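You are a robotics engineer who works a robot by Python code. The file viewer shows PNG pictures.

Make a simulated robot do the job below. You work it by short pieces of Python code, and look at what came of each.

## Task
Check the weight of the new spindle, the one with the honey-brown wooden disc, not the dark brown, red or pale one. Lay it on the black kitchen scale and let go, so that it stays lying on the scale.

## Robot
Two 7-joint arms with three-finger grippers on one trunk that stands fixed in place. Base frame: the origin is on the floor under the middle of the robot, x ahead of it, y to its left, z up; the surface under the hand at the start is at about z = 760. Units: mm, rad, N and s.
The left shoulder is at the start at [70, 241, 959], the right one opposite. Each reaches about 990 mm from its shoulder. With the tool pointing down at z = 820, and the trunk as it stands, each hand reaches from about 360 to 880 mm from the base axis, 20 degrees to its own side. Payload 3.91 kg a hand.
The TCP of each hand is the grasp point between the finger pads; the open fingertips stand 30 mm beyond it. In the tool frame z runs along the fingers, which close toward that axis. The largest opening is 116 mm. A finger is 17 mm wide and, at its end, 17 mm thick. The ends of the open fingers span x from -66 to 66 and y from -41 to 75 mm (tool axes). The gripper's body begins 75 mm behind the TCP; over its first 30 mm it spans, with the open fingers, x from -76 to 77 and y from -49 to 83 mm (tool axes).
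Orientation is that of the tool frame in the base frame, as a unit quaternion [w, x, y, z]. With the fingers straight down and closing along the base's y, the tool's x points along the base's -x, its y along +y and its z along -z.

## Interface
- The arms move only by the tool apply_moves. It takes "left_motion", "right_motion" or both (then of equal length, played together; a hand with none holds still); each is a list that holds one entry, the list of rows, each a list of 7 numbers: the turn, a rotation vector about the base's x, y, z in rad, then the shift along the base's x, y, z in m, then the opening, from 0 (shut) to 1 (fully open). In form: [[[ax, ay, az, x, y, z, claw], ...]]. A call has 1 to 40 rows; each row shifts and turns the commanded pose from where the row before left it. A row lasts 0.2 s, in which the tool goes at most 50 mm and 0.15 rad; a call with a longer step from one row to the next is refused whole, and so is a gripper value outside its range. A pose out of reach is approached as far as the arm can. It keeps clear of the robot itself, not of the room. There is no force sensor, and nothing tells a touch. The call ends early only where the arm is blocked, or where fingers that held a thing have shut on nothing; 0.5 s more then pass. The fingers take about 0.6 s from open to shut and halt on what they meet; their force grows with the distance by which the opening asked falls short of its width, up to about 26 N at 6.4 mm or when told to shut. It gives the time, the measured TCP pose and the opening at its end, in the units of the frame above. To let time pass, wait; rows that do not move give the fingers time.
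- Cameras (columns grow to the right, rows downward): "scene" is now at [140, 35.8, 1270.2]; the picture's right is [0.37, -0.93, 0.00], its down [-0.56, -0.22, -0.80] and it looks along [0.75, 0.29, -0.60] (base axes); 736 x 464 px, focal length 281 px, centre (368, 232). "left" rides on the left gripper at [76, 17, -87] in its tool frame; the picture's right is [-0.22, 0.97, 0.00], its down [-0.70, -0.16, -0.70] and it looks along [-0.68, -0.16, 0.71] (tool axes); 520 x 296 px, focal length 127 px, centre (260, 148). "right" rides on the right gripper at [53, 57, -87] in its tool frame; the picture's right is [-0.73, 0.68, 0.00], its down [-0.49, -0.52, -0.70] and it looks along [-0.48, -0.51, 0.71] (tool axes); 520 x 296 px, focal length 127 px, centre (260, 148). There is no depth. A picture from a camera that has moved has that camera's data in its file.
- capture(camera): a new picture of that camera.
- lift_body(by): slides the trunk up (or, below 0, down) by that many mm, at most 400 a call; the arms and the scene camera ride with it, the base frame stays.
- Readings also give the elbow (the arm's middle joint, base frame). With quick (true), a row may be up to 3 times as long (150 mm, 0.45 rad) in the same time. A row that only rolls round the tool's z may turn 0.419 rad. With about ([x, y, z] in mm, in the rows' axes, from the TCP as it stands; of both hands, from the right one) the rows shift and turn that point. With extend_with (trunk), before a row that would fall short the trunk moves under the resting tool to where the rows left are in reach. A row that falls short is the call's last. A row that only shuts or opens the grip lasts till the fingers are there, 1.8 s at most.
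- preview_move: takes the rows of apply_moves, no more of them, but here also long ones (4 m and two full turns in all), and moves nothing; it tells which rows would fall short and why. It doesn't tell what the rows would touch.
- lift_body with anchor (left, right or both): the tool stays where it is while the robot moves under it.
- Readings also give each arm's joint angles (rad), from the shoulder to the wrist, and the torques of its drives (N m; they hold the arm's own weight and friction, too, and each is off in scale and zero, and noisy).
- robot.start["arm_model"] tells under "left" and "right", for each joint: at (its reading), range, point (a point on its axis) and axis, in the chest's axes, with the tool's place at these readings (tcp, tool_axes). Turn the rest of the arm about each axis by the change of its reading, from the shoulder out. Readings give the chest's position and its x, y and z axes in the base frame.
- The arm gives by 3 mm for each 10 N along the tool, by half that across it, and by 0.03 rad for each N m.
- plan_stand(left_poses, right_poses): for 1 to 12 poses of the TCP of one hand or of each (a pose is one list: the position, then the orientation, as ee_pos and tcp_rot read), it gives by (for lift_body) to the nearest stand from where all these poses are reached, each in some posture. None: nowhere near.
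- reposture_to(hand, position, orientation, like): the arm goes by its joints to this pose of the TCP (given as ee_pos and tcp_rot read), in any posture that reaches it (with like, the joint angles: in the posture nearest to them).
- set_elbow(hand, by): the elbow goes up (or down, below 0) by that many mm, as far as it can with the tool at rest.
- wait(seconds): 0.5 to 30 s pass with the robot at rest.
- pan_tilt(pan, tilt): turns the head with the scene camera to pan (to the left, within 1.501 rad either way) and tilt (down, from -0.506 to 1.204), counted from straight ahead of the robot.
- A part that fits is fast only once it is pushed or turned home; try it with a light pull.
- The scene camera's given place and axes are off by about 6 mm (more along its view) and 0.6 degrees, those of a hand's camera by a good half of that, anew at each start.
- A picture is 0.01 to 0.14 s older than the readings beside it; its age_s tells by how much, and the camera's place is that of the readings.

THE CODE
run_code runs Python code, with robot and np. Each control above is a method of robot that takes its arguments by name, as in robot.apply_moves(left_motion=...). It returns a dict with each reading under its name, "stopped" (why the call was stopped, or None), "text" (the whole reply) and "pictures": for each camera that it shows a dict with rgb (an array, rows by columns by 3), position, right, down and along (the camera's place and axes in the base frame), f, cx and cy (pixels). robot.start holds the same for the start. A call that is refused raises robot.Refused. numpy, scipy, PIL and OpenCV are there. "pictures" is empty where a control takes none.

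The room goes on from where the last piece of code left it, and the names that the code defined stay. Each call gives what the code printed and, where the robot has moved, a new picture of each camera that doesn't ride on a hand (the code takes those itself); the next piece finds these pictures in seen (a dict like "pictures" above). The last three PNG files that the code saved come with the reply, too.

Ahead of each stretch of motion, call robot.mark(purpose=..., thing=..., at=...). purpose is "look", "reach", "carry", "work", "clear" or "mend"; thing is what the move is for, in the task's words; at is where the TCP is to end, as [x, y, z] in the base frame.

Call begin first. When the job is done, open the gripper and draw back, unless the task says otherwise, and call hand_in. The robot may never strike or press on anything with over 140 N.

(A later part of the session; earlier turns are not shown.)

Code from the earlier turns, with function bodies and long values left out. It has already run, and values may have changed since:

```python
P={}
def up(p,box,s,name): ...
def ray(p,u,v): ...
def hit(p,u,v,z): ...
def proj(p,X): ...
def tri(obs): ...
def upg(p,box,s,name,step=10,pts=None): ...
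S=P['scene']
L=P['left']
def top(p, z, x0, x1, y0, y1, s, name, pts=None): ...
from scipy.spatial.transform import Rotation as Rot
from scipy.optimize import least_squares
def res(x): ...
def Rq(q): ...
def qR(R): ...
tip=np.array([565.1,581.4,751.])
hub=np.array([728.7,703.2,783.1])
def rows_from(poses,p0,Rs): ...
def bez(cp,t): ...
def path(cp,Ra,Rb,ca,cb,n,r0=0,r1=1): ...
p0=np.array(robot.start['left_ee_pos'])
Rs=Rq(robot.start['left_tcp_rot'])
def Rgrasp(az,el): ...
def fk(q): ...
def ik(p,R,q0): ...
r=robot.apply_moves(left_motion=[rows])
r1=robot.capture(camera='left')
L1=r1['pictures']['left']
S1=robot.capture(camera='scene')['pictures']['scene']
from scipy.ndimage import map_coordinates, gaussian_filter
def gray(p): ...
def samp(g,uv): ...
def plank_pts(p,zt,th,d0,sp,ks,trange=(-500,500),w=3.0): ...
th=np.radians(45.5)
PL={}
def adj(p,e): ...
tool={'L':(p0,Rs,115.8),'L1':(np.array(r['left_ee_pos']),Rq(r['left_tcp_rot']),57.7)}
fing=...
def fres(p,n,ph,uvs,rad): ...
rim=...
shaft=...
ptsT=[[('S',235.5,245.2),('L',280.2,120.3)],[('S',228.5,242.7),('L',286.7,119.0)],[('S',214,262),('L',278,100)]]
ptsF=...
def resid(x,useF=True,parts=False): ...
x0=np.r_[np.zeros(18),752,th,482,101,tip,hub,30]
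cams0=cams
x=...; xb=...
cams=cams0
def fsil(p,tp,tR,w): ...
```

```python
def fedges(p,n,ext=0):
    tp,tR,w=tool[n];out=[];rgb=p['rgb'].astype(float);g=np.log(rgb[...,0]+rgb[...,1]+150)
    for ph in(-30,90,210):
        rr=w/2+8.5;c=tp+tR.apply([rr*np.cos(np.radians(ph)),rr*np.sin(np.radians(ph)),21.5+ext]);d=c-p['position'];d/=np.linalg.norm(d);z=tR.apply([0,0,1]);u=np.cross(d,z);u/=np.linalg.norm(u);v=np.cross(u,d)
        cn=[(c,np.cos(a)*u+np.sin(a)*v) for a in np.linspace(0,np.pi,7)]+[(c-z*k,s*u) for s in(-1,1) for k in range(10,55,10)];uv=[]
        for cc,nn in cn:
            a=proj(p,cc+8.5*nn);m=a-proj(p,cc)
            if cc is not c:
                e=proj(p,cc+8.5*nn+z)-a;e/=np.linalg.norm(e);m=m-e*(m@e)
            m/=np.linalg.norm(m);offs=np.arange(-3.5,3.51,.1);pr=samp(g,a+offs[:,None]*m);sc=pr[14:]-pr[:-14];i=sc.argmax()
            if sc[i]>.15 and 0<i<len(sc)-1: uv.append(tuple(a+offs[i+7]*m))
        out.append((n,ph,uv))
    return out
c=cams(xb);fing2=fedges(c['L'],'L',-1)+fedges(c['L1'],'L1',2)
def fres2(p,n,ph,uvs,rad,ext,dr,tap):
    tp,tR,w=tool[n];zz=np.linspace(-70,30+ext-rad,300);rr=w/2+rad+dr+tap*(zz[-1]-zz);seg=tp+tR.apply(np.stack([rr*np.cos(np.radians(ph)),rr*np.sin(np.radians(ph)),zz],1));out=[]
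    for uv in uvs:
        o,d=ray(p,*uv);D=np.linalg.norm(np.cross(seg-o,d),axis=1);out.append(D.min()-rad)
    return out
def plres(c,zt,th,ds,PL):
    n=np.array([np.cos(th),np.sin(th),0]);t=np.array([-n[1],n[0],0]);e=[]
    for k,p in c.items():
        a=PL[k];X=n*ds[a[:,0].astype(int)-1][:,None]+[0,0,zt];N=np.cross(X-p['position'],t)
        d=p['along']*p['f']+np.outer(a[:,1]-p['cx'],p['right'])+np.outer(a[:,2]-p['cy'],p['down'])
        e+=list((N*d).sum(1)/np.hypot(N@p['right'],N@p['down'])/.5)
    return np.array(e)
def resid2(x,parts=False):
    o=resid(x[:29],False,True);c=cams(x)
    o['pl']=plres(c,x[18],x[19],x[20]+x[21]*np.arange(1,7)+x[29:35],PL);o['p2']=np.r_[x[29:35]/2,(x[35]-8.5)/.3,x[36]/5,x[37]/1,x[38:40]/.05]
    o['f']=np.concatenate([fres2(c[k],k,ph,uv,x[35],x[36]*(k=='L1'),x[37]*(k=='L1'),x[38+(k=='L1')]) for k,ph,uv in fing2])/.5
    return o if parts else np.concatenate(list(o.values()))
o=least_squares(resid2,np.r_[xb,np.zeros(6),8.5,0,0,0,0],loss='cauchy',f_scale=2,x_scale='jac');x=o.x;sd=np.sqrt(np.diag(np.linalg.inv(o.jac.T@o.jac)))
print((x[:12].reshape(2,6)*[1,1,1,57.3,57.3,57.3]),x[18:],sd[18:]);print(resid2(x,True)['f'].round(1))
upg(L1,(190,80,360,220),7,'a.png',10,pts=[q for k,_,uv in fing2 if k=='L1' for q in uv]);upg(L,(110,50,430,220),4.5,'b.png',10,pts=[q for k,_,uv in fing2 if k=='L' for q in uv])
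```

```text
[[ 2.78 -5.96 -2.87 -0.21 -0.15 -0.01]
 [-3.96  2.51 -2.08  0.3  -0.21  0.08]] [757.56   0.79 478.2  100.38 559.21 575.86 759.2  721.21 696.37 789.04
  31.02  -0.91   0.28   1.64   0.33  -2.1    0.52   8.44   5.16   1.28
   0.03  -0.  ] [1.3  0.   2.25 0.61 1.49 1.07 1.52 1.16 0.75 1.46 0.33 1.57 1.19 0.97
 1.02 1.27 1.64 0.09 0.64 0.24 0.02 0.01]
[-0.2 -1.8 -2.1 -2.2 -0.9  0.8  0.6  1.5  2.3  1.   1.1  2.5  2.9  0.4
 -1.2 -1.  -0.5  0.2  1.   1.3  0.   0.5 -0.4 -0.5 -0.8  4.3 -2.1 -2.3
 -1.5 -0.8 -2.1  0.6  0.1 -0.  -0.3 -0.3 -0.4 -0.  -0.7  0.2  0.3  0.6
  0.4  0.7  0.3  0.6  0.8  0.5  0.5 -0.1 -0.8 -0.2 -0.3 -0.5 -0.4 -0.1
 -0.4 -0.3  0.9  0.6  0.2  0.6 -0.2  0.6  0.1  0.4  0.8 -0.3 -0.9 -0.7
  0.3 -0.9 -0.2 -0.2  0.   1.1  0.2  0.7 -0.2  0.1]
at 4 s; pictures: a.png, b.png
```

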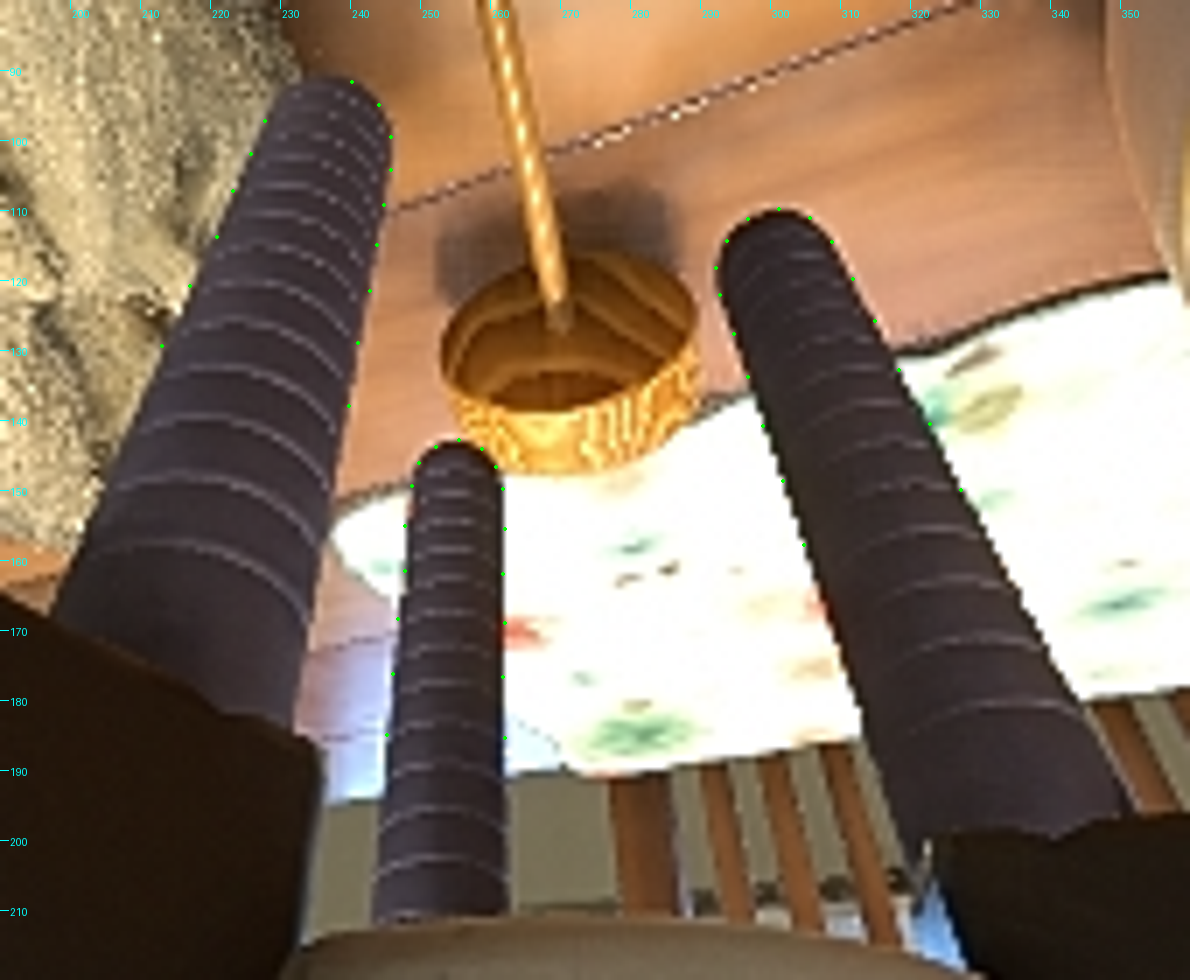

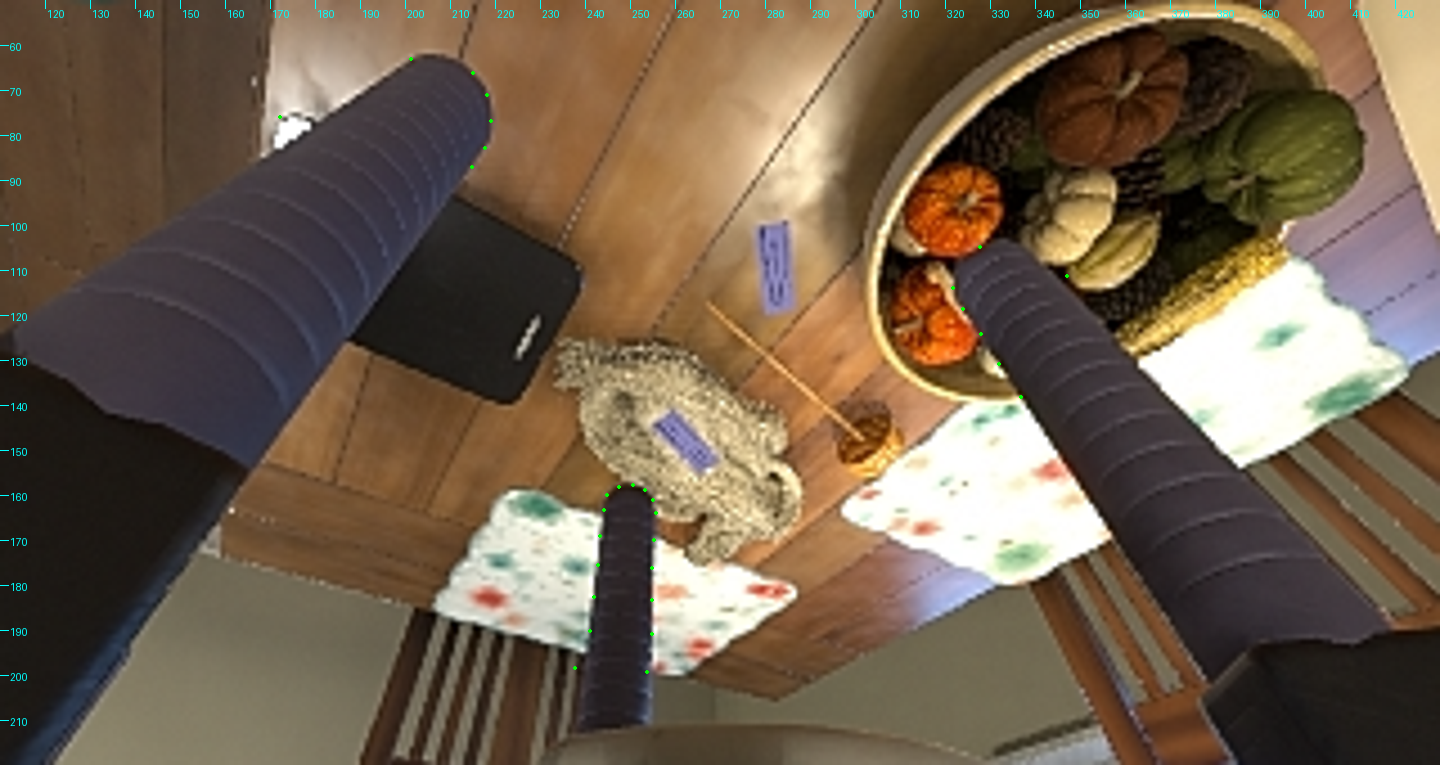

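```python
xb2=x.copy();c=cams(x)
def onfinger(p,n,ph,uv):
    tp,tR,w=tool[n];o,d=ray(p,*uv);o=tR.inv().apply(o-tp);d=tR.inv().apply(d);rr=w/2+8.5;cc=rr*np.array([np.cos(np.radians(ph)),np.sin(np.radians(ph))])
    h=np.linalg.norm(d[:2]);t=((cc-o[:2])@d[:2]/h-8.5)/h;return o+d*t
print(onfinger(c['L'],'L',90,(402,191)),onfinger(c['L1'],'L1',90,(337,198.5)))
print(onfinger(c['L'],'L',-30,(140,141)),onfinger(c['L1'],'L1',-30,(214,177)))
S1c=adj(S1,x[:6])
upg(S1,(220,180,270,230),16,'a.png',10,pts=fsil(S1c,*tool['L1']))
upg(S,(30,100,190,220),7,'b.png',10,pts=fsil(c['S'],*tool['L']))
upg(S,(370,140,490,250),7,'c.png',10,pts=fsil(c['S'],np.array(robot.start['right_ee_pos']),Rq(robot.start['right_tcp_rot']),115.8))
```

```text
[  7.85  62.7  -61.69] [  8.68  36.52 -62.09]
[ 60.51 -25.25 -63.34] [ 39.65 -14.27 -61.72]
at 4 s; pictures: a.png, b.png, c.png
```

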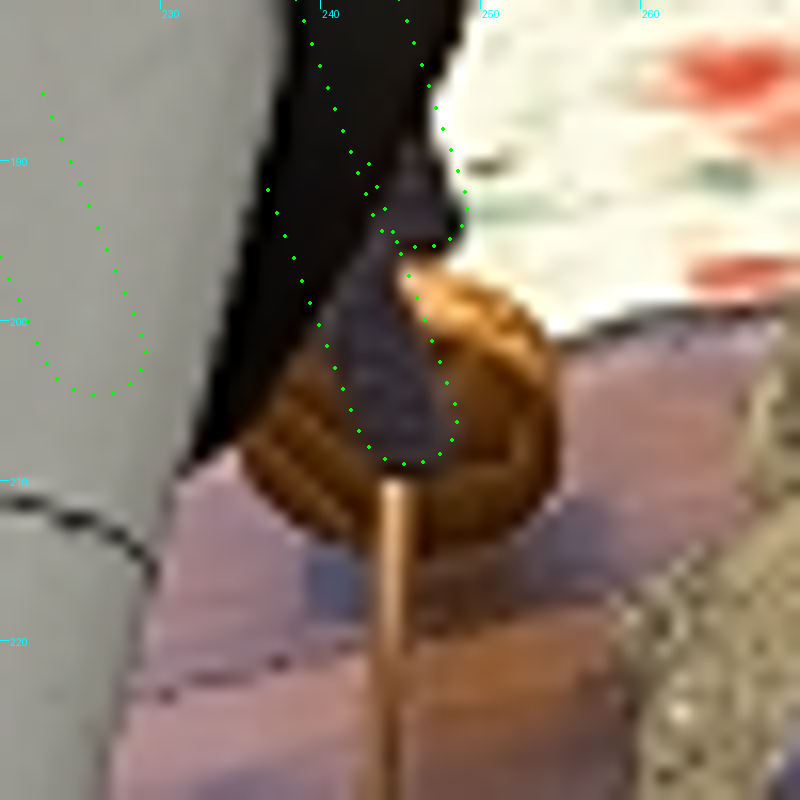

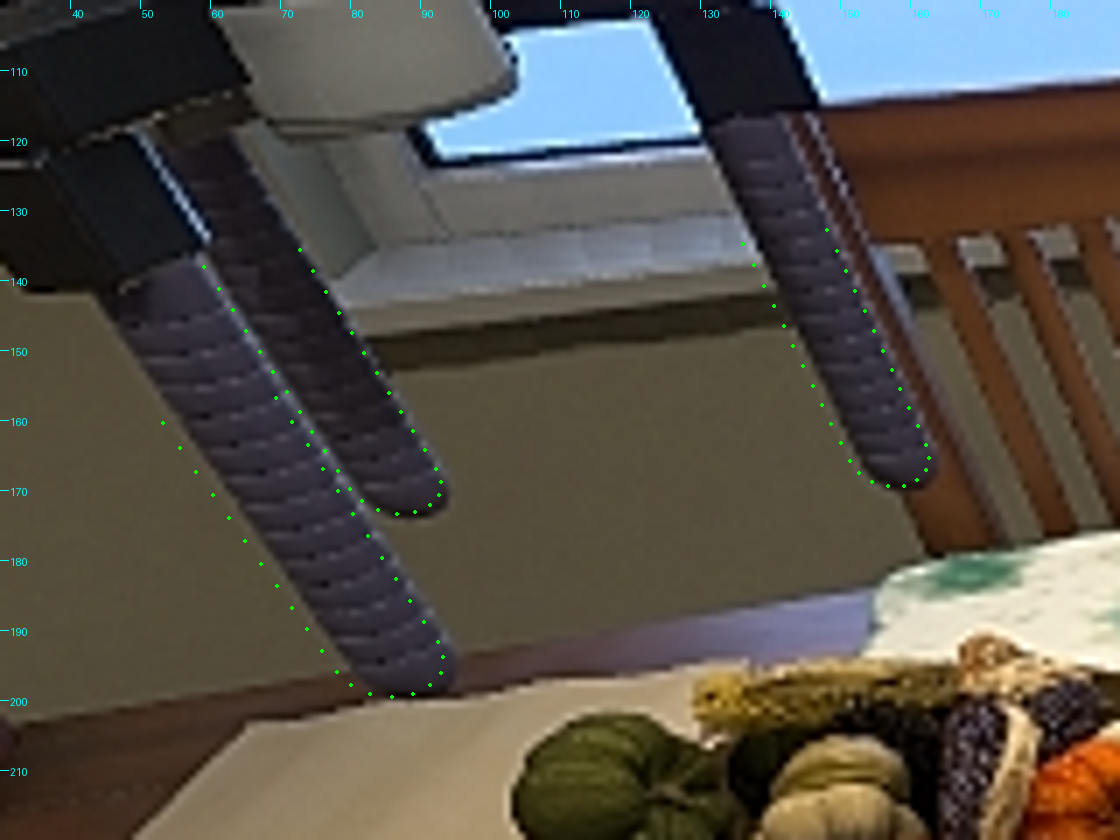

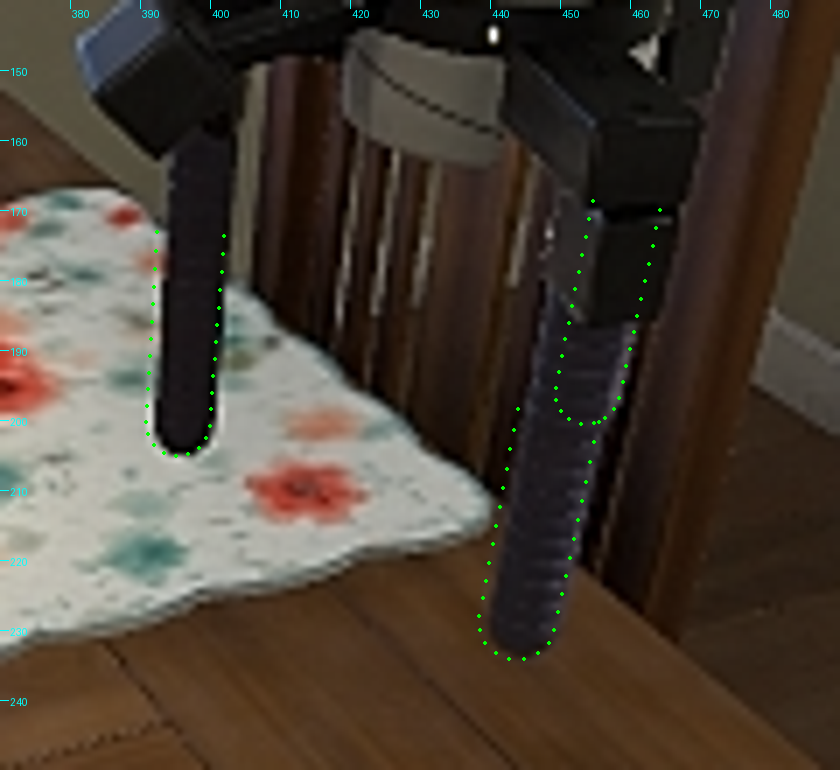

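```python
hub=np.array([721.7,696.7,788.6]);tip=np.array([559.3,575.9,758.7])
ax=(hub-tip)/np.linalg.norm(hub-tip); az=np.arctan2(ax[1],ax[0]); el=np.arcsin(ax[2]);print(np.degrees([az,el]))
lat=np.array([-np.sin(az),np.cos(az),0]);Rg=Rgrasp(az,el);tz=Rg.as_matrix()[:,2]
G=hub-48*ax-4.3*lat-15.5*tz;print(G)
pc=np.array(r1['left_ee_pos'] if 'left_ee_pos' in r1 else r['left_ee_pos']);Rc=Rq(r['left_tcp_rot'])
rows=path([pc,G],Rc,Rg,.5,.37,7,0,.4)
robot.mark(purpose='reach',thing='the new spindle with the honey-brown wooden disc',at=[float(v) for v in G])
r=robot.apply_moves(left_motion=[rows]);print(r['text'])
L2=robot.capture(camera='left')['pictures']['left'];S2=robot.capture(camera='scene')['pictures']['scene']
tool['L2']=(np.array(r['left_ee_pos']),Rq(r['left_tcp_rot']),r['left_width'])
L2c=adj(L2,xb2[6:12])
def spin_pts(T,H,Rd=31.1):
    a=(H-T)/np.linalg.norm(H-T);u=np.cross(a,[0,0,1]);u/=np.linalg.norm(u);v=np.cross(u,a);ph=np.linspace(0,2*np.pi,37)
    return np.r_[H+Rd*(np.outer(np.cos(ph),u)+np.outer(np.sin(ph),v)),T+np.linspace(0,1,21)[:,None]*(H-T)]
upg(L2,(0,0,520,296),3,'a.png',20,pts=proj(L2c,spin_pts(tip,hub)))
upg(L2,(200,80,340,210),8,'c.png',10,pts=proj(L2c,spin_pts(tip,hub)))
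upg(S2,(200,170,300,270),10,'b.png',10)
```

```text
[36.64  8.4 ]
[684.35 663.56 796.92]
time: 5.5
left_ee_pos: [684.7, 662.9, 797.0]
left_tcp_rot: [0.068, -0.315, 0.946, 0.024]
left_width: 43.7
left_joint angles: [2.053, 0.271, -0.845, 0.911, 1.066, -1.365, 0.154]
left_joint torques: [28.89, -7.97, -6.89, -7.29, 0.01, 0.36, -0.2]
left_elbow: [392.4, 362.0, 1100.6]
right_ee_pos: [585.5, 88.8, 1028.9]
right_tcp_rot: [-0.001, 0.0, 1.0, -0.001]
right_width: 115.8
right_joint angles: [2.34, 0.03, 1.182, 1.134, 1.737, 2.002, -2.831]
right_joint torques: [27.06, 6.57, 7.91, -9.44, 0.18, 0.25, 0.46]
right_elbow: [344.2, -222.2, 1207.2]
left joints allow a turn about the tool's z of: [3.316, -2.793]
trunk travel left (down, up): [-496.0, 344.0]
chest position: [4.7, 2.2, 959.3]
chest axes: [[1.0, 0.0, -0.0046], [0.0, 1.0, -0.002], [0.0046, 0.002, 1.0]]
head pan, tilt: [0.377, 0.637]
at 5 s; pictures: scene, a.png, c.png, b.png
```

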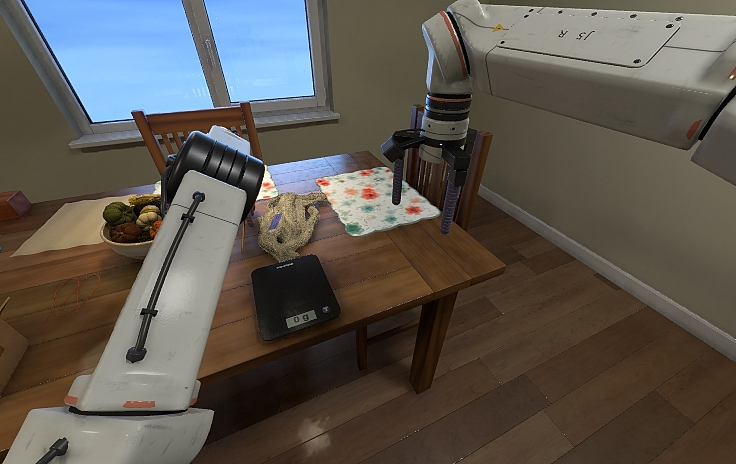

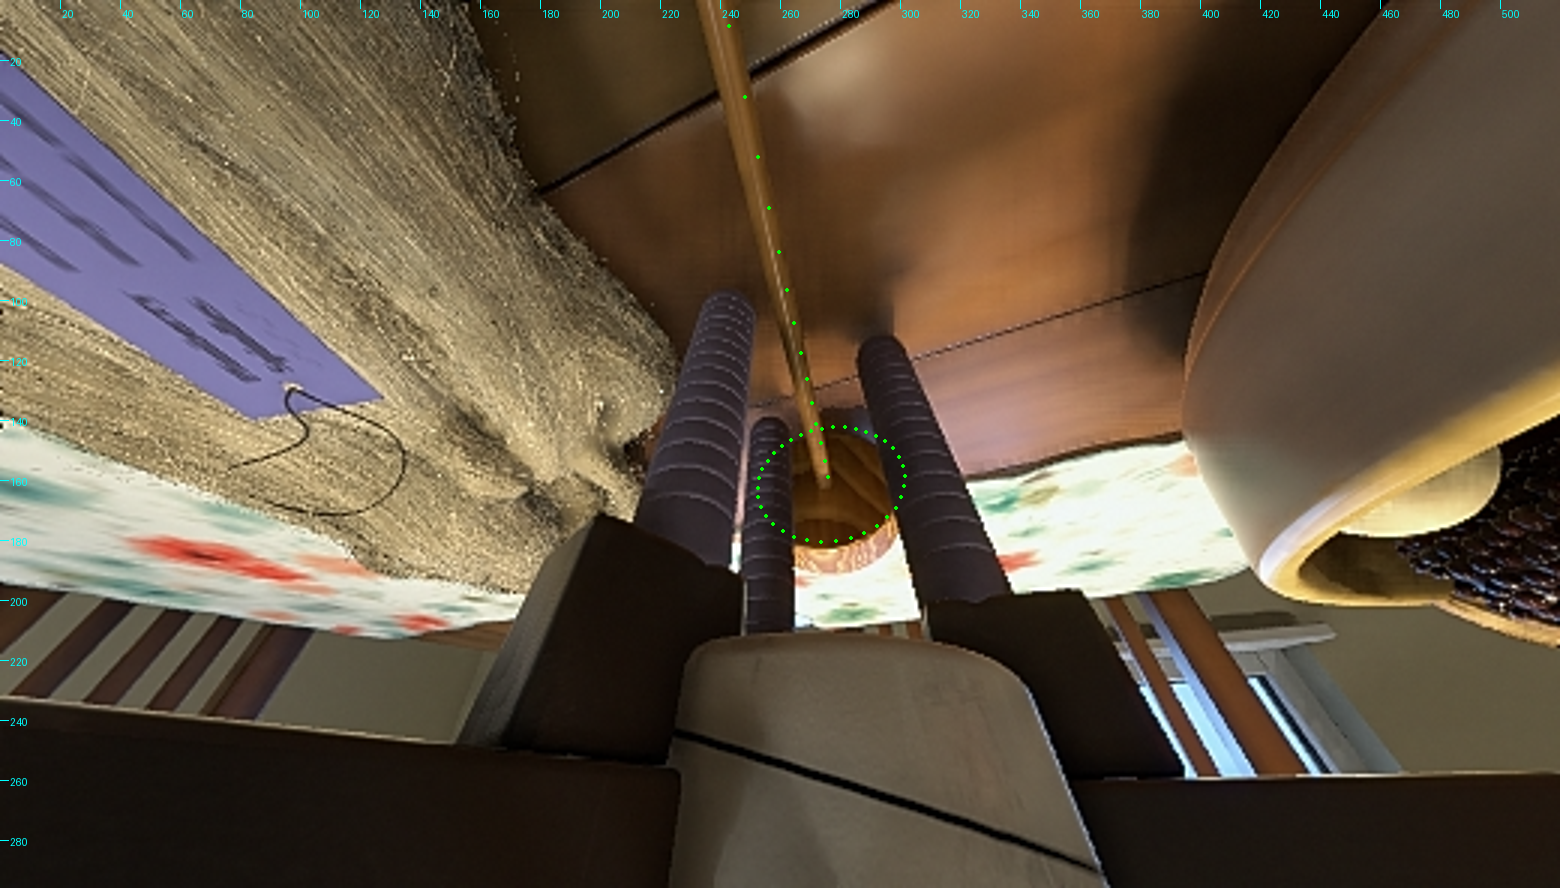

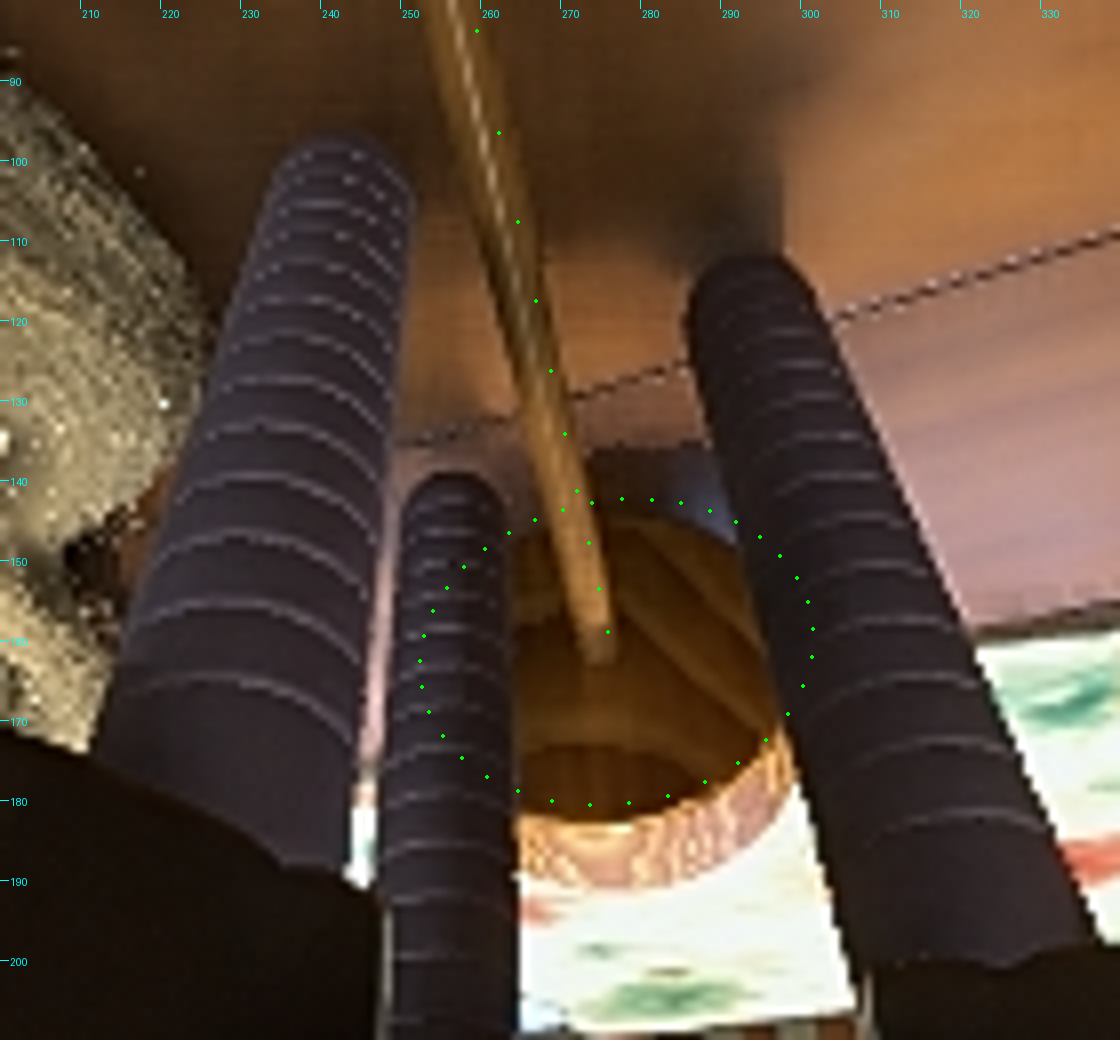

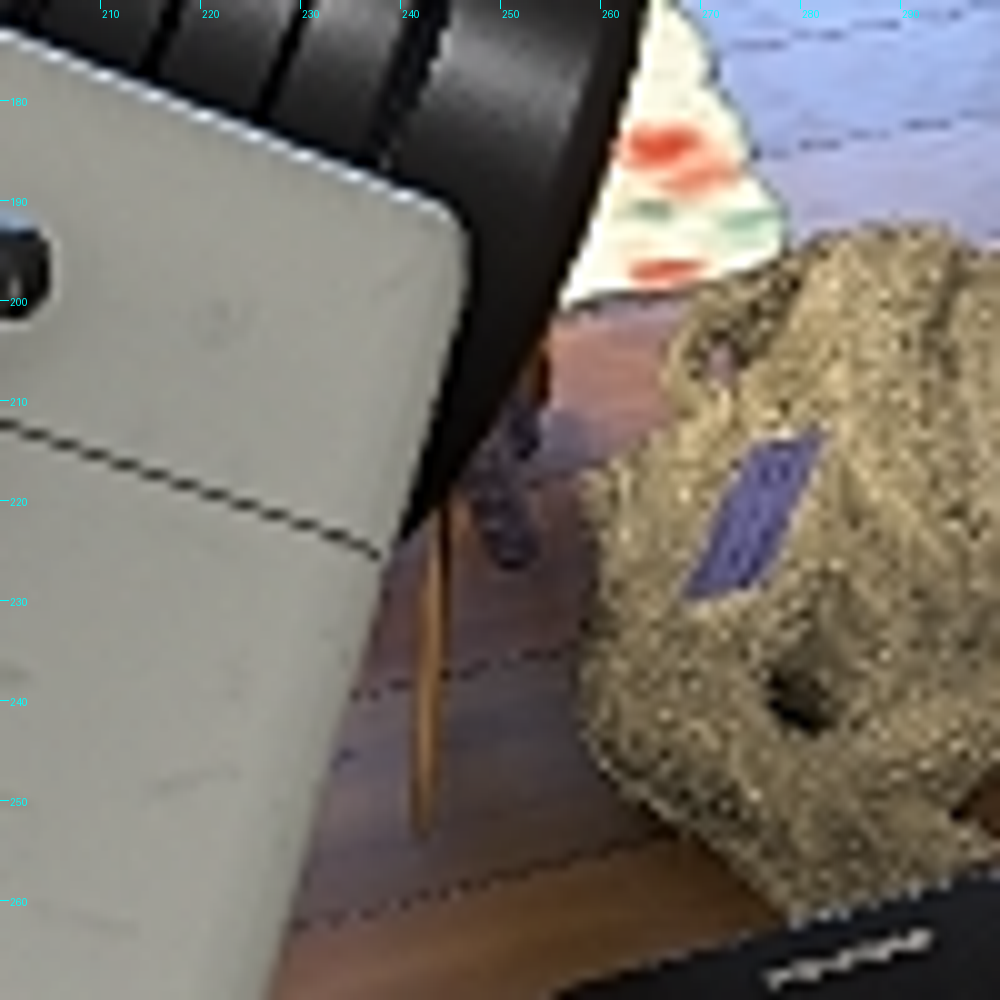

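```python
robot.mark(purpose='reach',thing='the new spindle with the honey-brown wooden disc',at=[float(v) for v in G])
r=robot.apply_moves(left_motion=[[[0,0,0,0,0,0,c_] for c_ in (.27,.18,0)]]);print(r['text'])
L3=robot.capture(camera='left')['pictures']['left'];S3=robot.capture(camera='scene')['pictures']['scene']
tool['L3']=(np.array(r['left_ee_pos']),Rq(r['left_tcp_rot']),r['left_width'])
L3c=adj(L3,xb2[6:12])
upg(L3,(0,0,520,296),3,'a.png',20,pts=proj(L3c,spin_pts(tip,hub)))
upg(L3,(200,80,340,210),8,'c.png',10,pts=proj(L3c,spin_pts(tip,hub)))
upg(S3,(200,170,300,270),10,'b.png',10)
```

```text
time: 6.7
left_ee_pos: [684.4, 663.7, 795.6]
left_tcp_rot: [0.07, -0.314, 0.946, 0.024]
left_width: 11.9
left_joint angles: [2.054, 0.269, -0.843, 0.92, 1.066, -1.356, 0.147]
left_joint torques: [29.62, -8.39, -7.78, -7.21, -0.04, 0.38, -0.22]
left_elbow: [391.3, 362.8, 1101.0]
right_ee_pos: [585.6, 88.8, 1028.8]
right_tcp_rot: [-0.001, 0.0, 1.0, -0.001]
right_width: 115.8
right_joint angles: [2.34, 0.03, 1.182, 1.134, 1.737, 2.002, -2.831]
right_joint torques: [26.63, 6.87, 7.66, -9.18, 0.15, 0.23, 0.45]
right_elbow: [344.2, -222.2, 1207.2]
left joints allow a turn about the tool's z of: [3.316, -2.793]
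trunk travel left (down, up): [-496.0, 344.0]
chest position: [4.7, 2.2, 959.3]
chest axes: [[1.0, 0.0, -0.0046], [0.0, 1.0, -0.002], [0.0046, 0.002, 1.0]]
head pan, tilt: [0.377, 0.637]
at 7 s; pictures: scene, a.png, c.png, b.png
```

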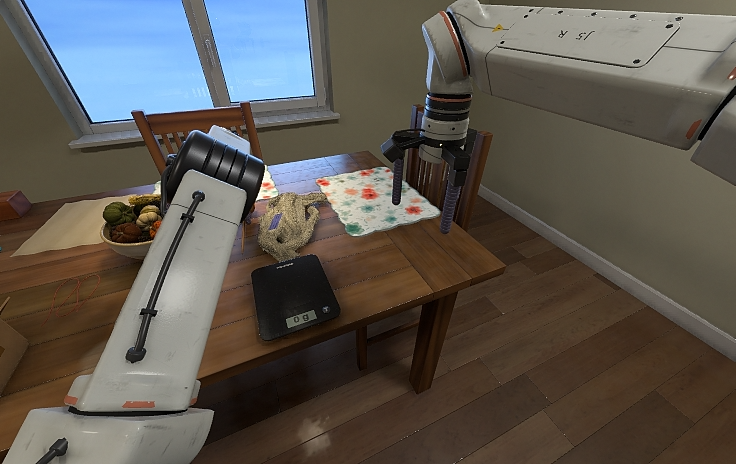

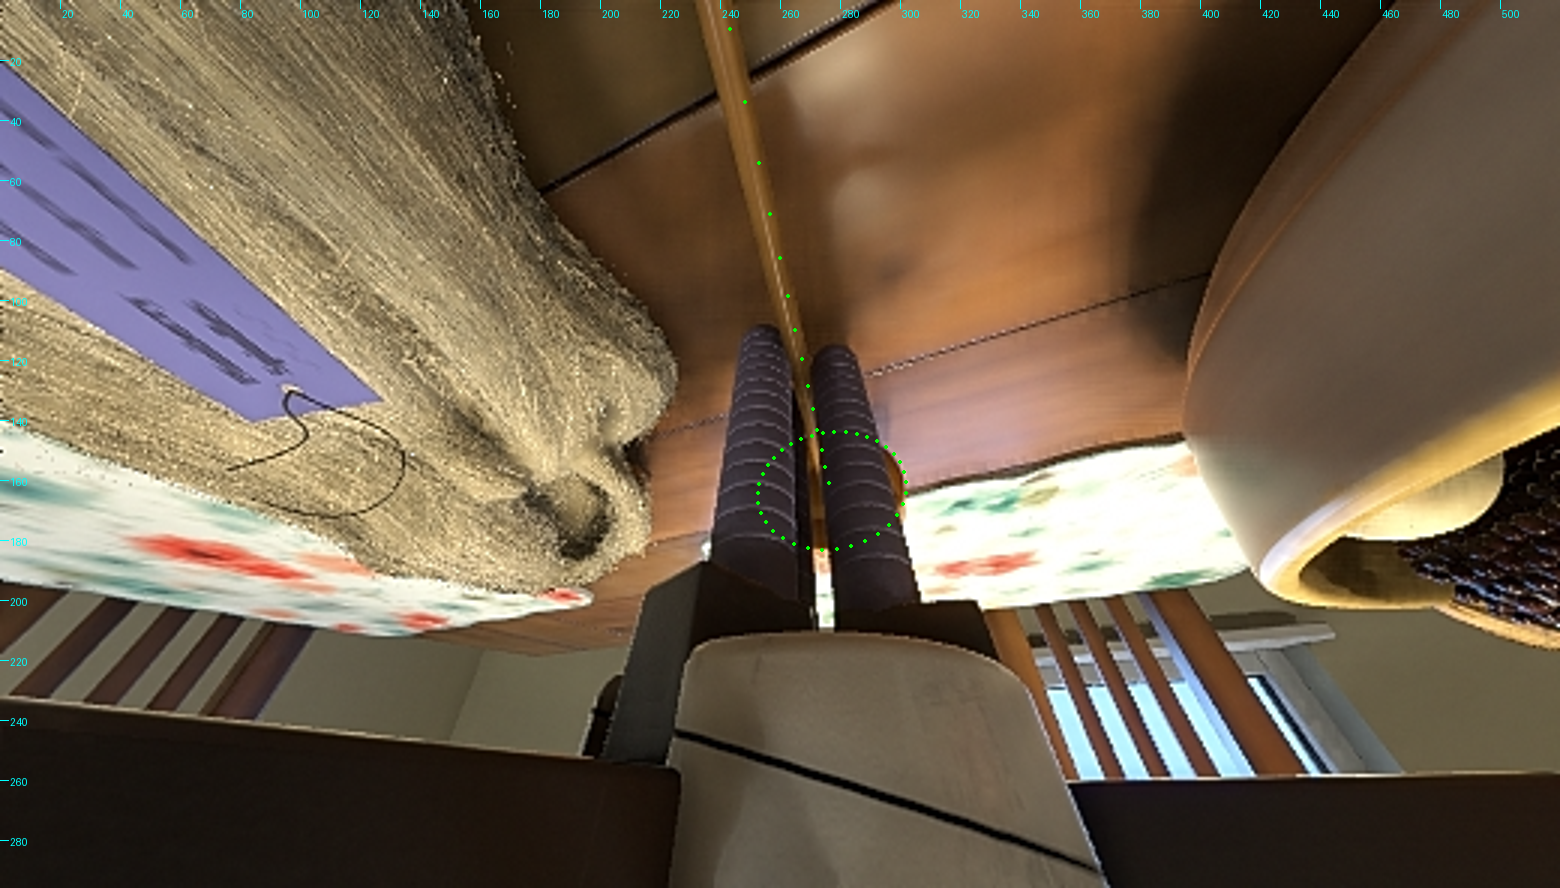

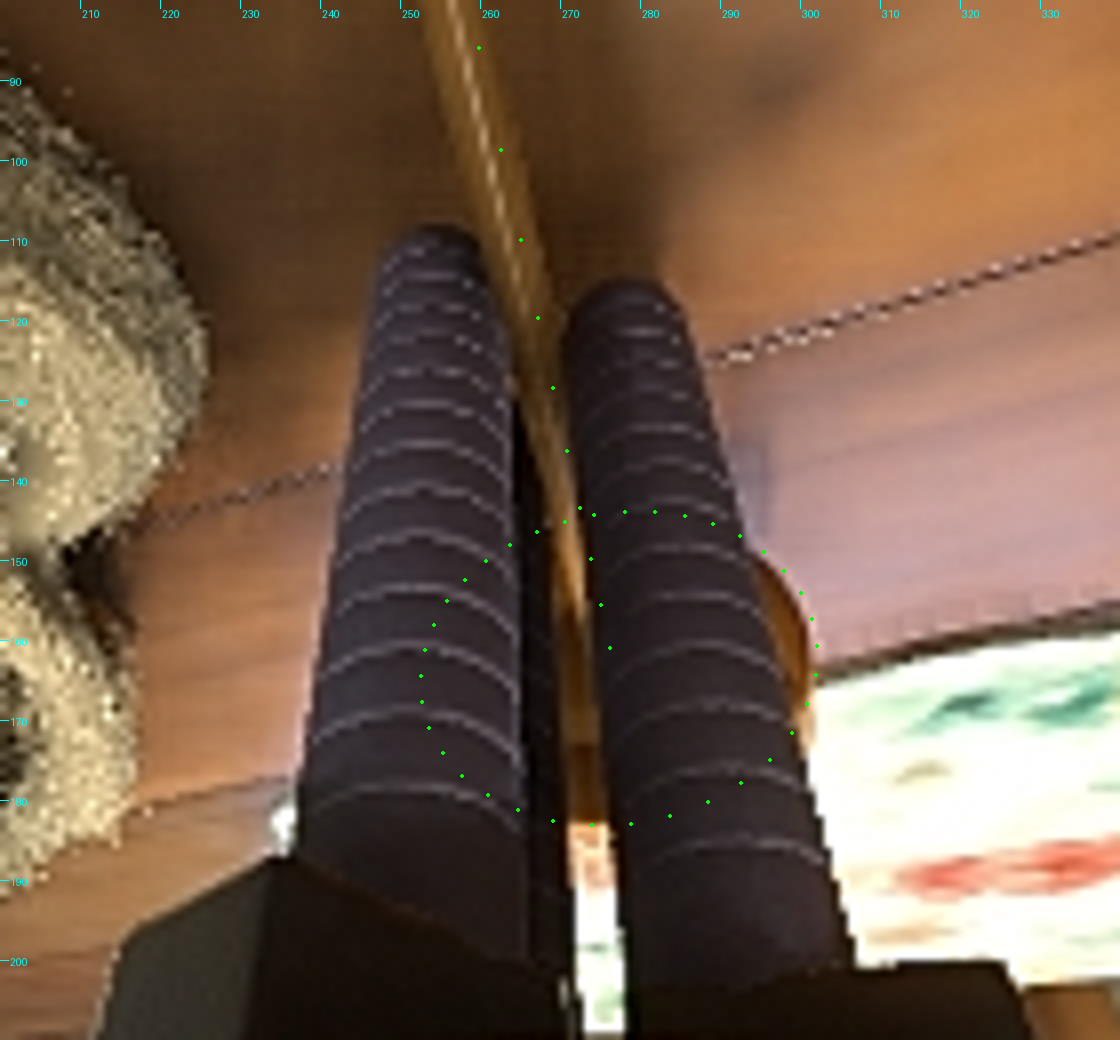

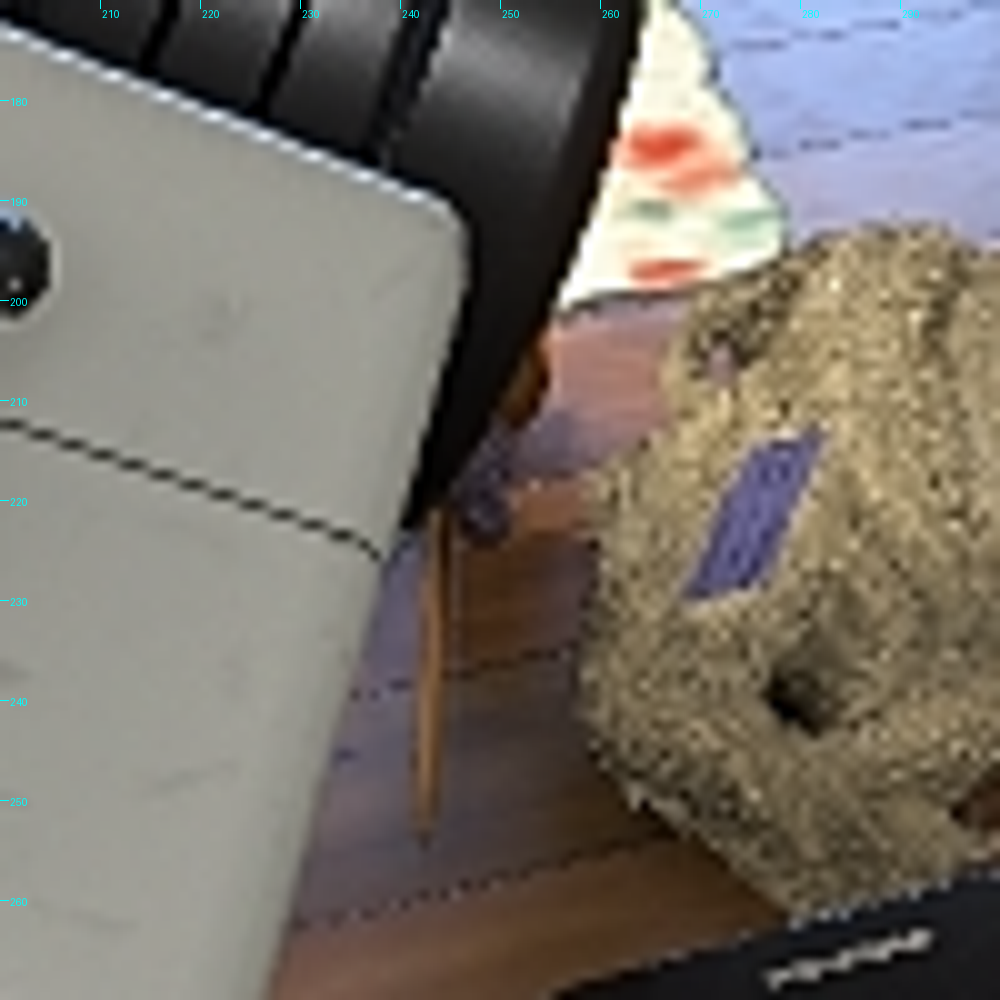

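```python
c=cams(xb2)
print(tri([(c['S'],285.0,265.7),(c['L'],227.3,125.0)]))
# outline points of the plate's top (edges where no side wall shows)
eS=[(251.1,275),(253,271.3),(258,268.3),(270,264.6),(290,259.2),(305,255.2),(312,254),(317,256.5),(321.5,264),(333.5,289.5),(339.5,304),(254.7,299),(257.7,320),(258.6,327)]
eL=[(239.8,112.5),(238.7,116.3),(233.4,124.5),(226,137.7),(222,140),(216,139),(205,134),(190,127)]
def sres(x):
    cx,cy,z,t,a,b,rr=x;out=[]
    for p,qs in((c['S'],eS),(c['L'],eL)):
        for q in qs:
            X=hit(p,*q,z)[:2]-[cx,cy];l=np.abs([X@[np.cos(t),np.sin(t)],X@[-np.sin(t),np.cos(t)]])-[a/2-rr,b/2-rr]
            out.append(np.linalg.norm(np.maximum(l,0))+min(l.max(),0)-rr)
    for q in [(266.5,339.7),(280,335.3),(295,330.3)]:
        X=hit(c['S'],*q,z)[:2]-[cx,cy];out.append(-X@[np.cos(t),np.sin(t)]-a/2)
    return out
o=least_squares(sres,[485,358,776,.79,215,168,18]);sc=o.x;print(sc,np.degrees(sc[3]),o.fun)
Gm=np.array([684.5,663.3,796.3]);Rm=Rq([0.069,-0.3145,0.946,0.024])
tipT=Rm.inv().apply(tip-1.3*lat+[0,0,1]-Gm);hubT=Rm.inv().apply(hub-1.3*lat+[0,0,1]-Gm);print(tipT,hubT)
def place(sc,ang,tl,tw,h):
    e1=np.array([np.cos(sc[3]),np.sin(sc[3]),0]);e2=np.array([-e1[1],e1[0],0]);C0=np.array([sc[0],sc[1],0])
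    Rp=Rot.from_euler('z',sc[3]-np.radians(ang)-az)*Rm
    T=C0+e1*(-sc[4]/2+tl)+e2*(sc[5]/2-tw);Q=T-Rp.apply(tipT);Q[2]=Gm[2]+h
    D=Q+Rp.apply(hubT+[0,0,31])-C0
    print('disc contact: to far edge',sc[4]/2-D@e1,'to right edge',sc[5]/2+D@e2)
    return Q,Rp
for a_ in (28,30,32,34): Q,Rp=place(sc,a_,11,14,19)
Q,Rp=place(sc,32,11,14,19);PQ=Q+[0,0,35];print(Q)
rows=path([Gm,Gm+[-10,-8,170],PQ+[0,0,110],PQ],Rm,Rp,0,0,16,.2,.9)
print(Gm+np.cumsum(np.array(rows)[:,3:6],0)*1000)
print(robot.preview_move(left_motion=[rows+path([PQ,Q],Rp,Rp,0,0,4)])['text'])
```

```text
(array([549.89, 424.9 , 775.7 ]), [array([-0.02,  0.05]), array([-0.01,  0.03])])
[489.36 360.47 775.01   0.79 216.81 170.56  24.03] 45.06564183692926 [ 0.52  0.73 -0.7   0.36  0.48  0.38  0.3  -2.32 -0.3   1.68  0.97 -0.54
 -0.68 -0.53  1.67  0.99 -1.22 -1.34 -0.96  3.01  0.67 -3.16 -0.67  0.05
  0.62]
[156.32   3.61  13.97] [-48.28   3.16  13.89]
disc contact: to far edge 23.07809962678607 to right edge 59.48229629607196
disc contact: to far edge 26.577414367472386 to right edge 53.16411231174389
disc contact: to far edge 30.295098861294008 to right edge 46.9719015176411
disc contact: to far edge 34.22662368236024 to right edge 40.91320816877905
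disc contact: to far edge 30.295098861294008 to right edge 46.9719015176411
[519.51 373.15 815.3 ]
[[684.22 663.05 800.47]
 [683.03 661.61 812.72]
 [679.84 656.98 832.02]
 [673.18 646.3  855.94]
 [661.97 627.44 880.48]
 [646.44 600.57 901.66]
 [627.78 567.77 917.17]
 [607.45 531.64 926.3 ]
 [586.78 494.66 929.07]
 [567.   459.1  925.73]
 [549.32 427.19 916.61]
 [534.98 401.24 902.27]
 [525.3  383.67 884.26]
 [520.73 375.37 866.62]
 [519.59 373.29 854.48]
 [519.51 373.15 850.3 ]]
every row is in reach
at 7 s; pictures: scene
```

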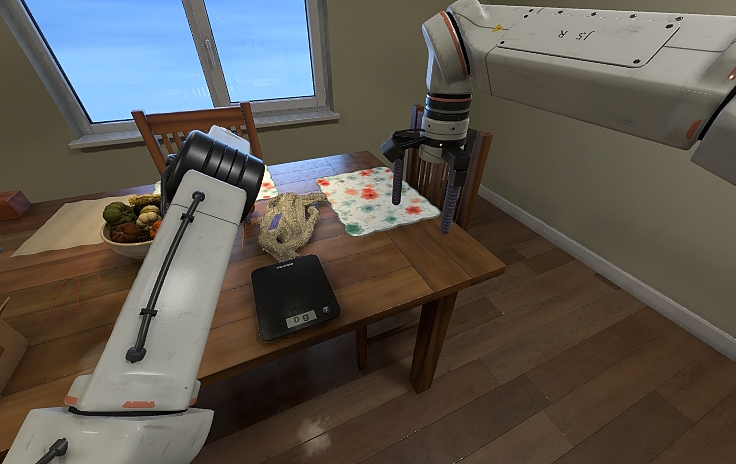

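```python
Q,Rp=place(sc,31,12,16,19);PQ=Q+[0,0,35]
rows=path([Gm,Gm+[-10,-8,170],PQ+[0,0,110],PQ],Rm,Rp,0,0,17,.2,.9)
robot.mark(purpose='carry',thing='the new spindle with the honey-brown wooden disc',at=[float(v) for v in PQ])
r=robot.apply_moves(left_motion=[rows]);print(r['text'])
L4=robot.capture(camera='left')['pictures']['left'];S4=robot.capture(camera='scene')['pictures']['scene']
tool['L4']=(np.array(r['left_ee_pos']),Rq(r['left_tcp_rot']),r['left_width']);print(PQ,qR(Rp))
L4c=adj(L4,xb2[6:12]);S4c=adj(S4,xb2[:6])
def sc_pts(sc):
    cx,cy,z,t,a,b,rr=sc;out=[]
    for i,(s1,s2) in enumerate([(1,1),(-1,1),(-1,-1),(1,-1)]):
        for ph in np.linspace(0,np.pi/2,5)+i*np.pi/2: out.append([s1*(a/2-rr)+rr*np.cos(ph),s2*(b/2-rr)+rr*np.sin(ph)])
    for s in(-1,1):
        out+=[[s*a/2,k] for k in np.linspace(-b/2+rr,b/2-rr,9)]+[[k,s*b/2] for k in np.linspace(-a/2+rr,a/2-rr,11)]
    o=np.array(out);return np.stack([cx+o[:,0]*np.cos(t)-o[:,1]*np.sin(t),cy+o[:,0]*np.sin(t)+o[:,1]*np.cos(t),np.full(len(o),z)],1)
def held(n): tp,tR,_=tool[n];return spin_pts(tp+tR.apply(tipT),tp+tR.apply(hubT))
upg(L4,(0,0,520,296),3,'a.png',20,pts=proj(L4c,np.r_[held('L4'),sc_pts(sc)]))
upg(L4,(200,80,340,210),8,'c.png',10)
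upg(S4,(230,220,360,350),8,'b.png',10,pts=proj(S4c,np.r_[held('L4'),sc_pts(sc)]))
```

```text
disc contact: to far edge 27.409237311916883 to right edge 48.051785044159864
time: 11.2
left_ee_pos: [520.0, 374.8, 849.1]
left_tcp_rot: [0.073, -0.124, 0.99, 0.01]
left_width: 11.9
left_joint angles: [2.766, -0.274, -0.504, 2.056, 0.857, -0.937, -0.295]
left_joint torques: [18.38, -0.74, -6.63, -6.8, 0.01, 0.36, -0.31]
left_elbow: [227.8, 155.6, 1283.3]
right_ee_pos: [585.6, 88.6, 1028.8]
right_tcp_rot: [-0.001, 0.0, 1.0, -0.001]
right_width: 115.8
right_joint angles: [2.339, 0.024, 1.18, 1.126, 1.737, 2.005, -2.836]
right_joint torques: [26.66, 7.14, 8.09, -8.96, 0.15, 0.18, 0.49]
right_elbow: [347.1, -221.2, 1208.7]
left joints allow a turn about the tool's z of: [3.665, 0.0]
trunk travel left (down, up): [-496.0, 344.0]
chest position: [4.1, -0.4, 957.9]
chest axes: [[1.0, 0.0, -0.0039], [0.0, 1.0, -0.0009], [0.0039, 0.0009, 1.0]]
head pan, tilt: [0.377, 0.637]
[521.06 375.05 850.3 ] [np.float64(0.07239347063424029), np.float64(-0.12328157383644928), np.float64(0.9896768078912556), np.float64(0.01003269077128601)]
at 11 s; pictures: scene, a.png, c.png, b.png
```

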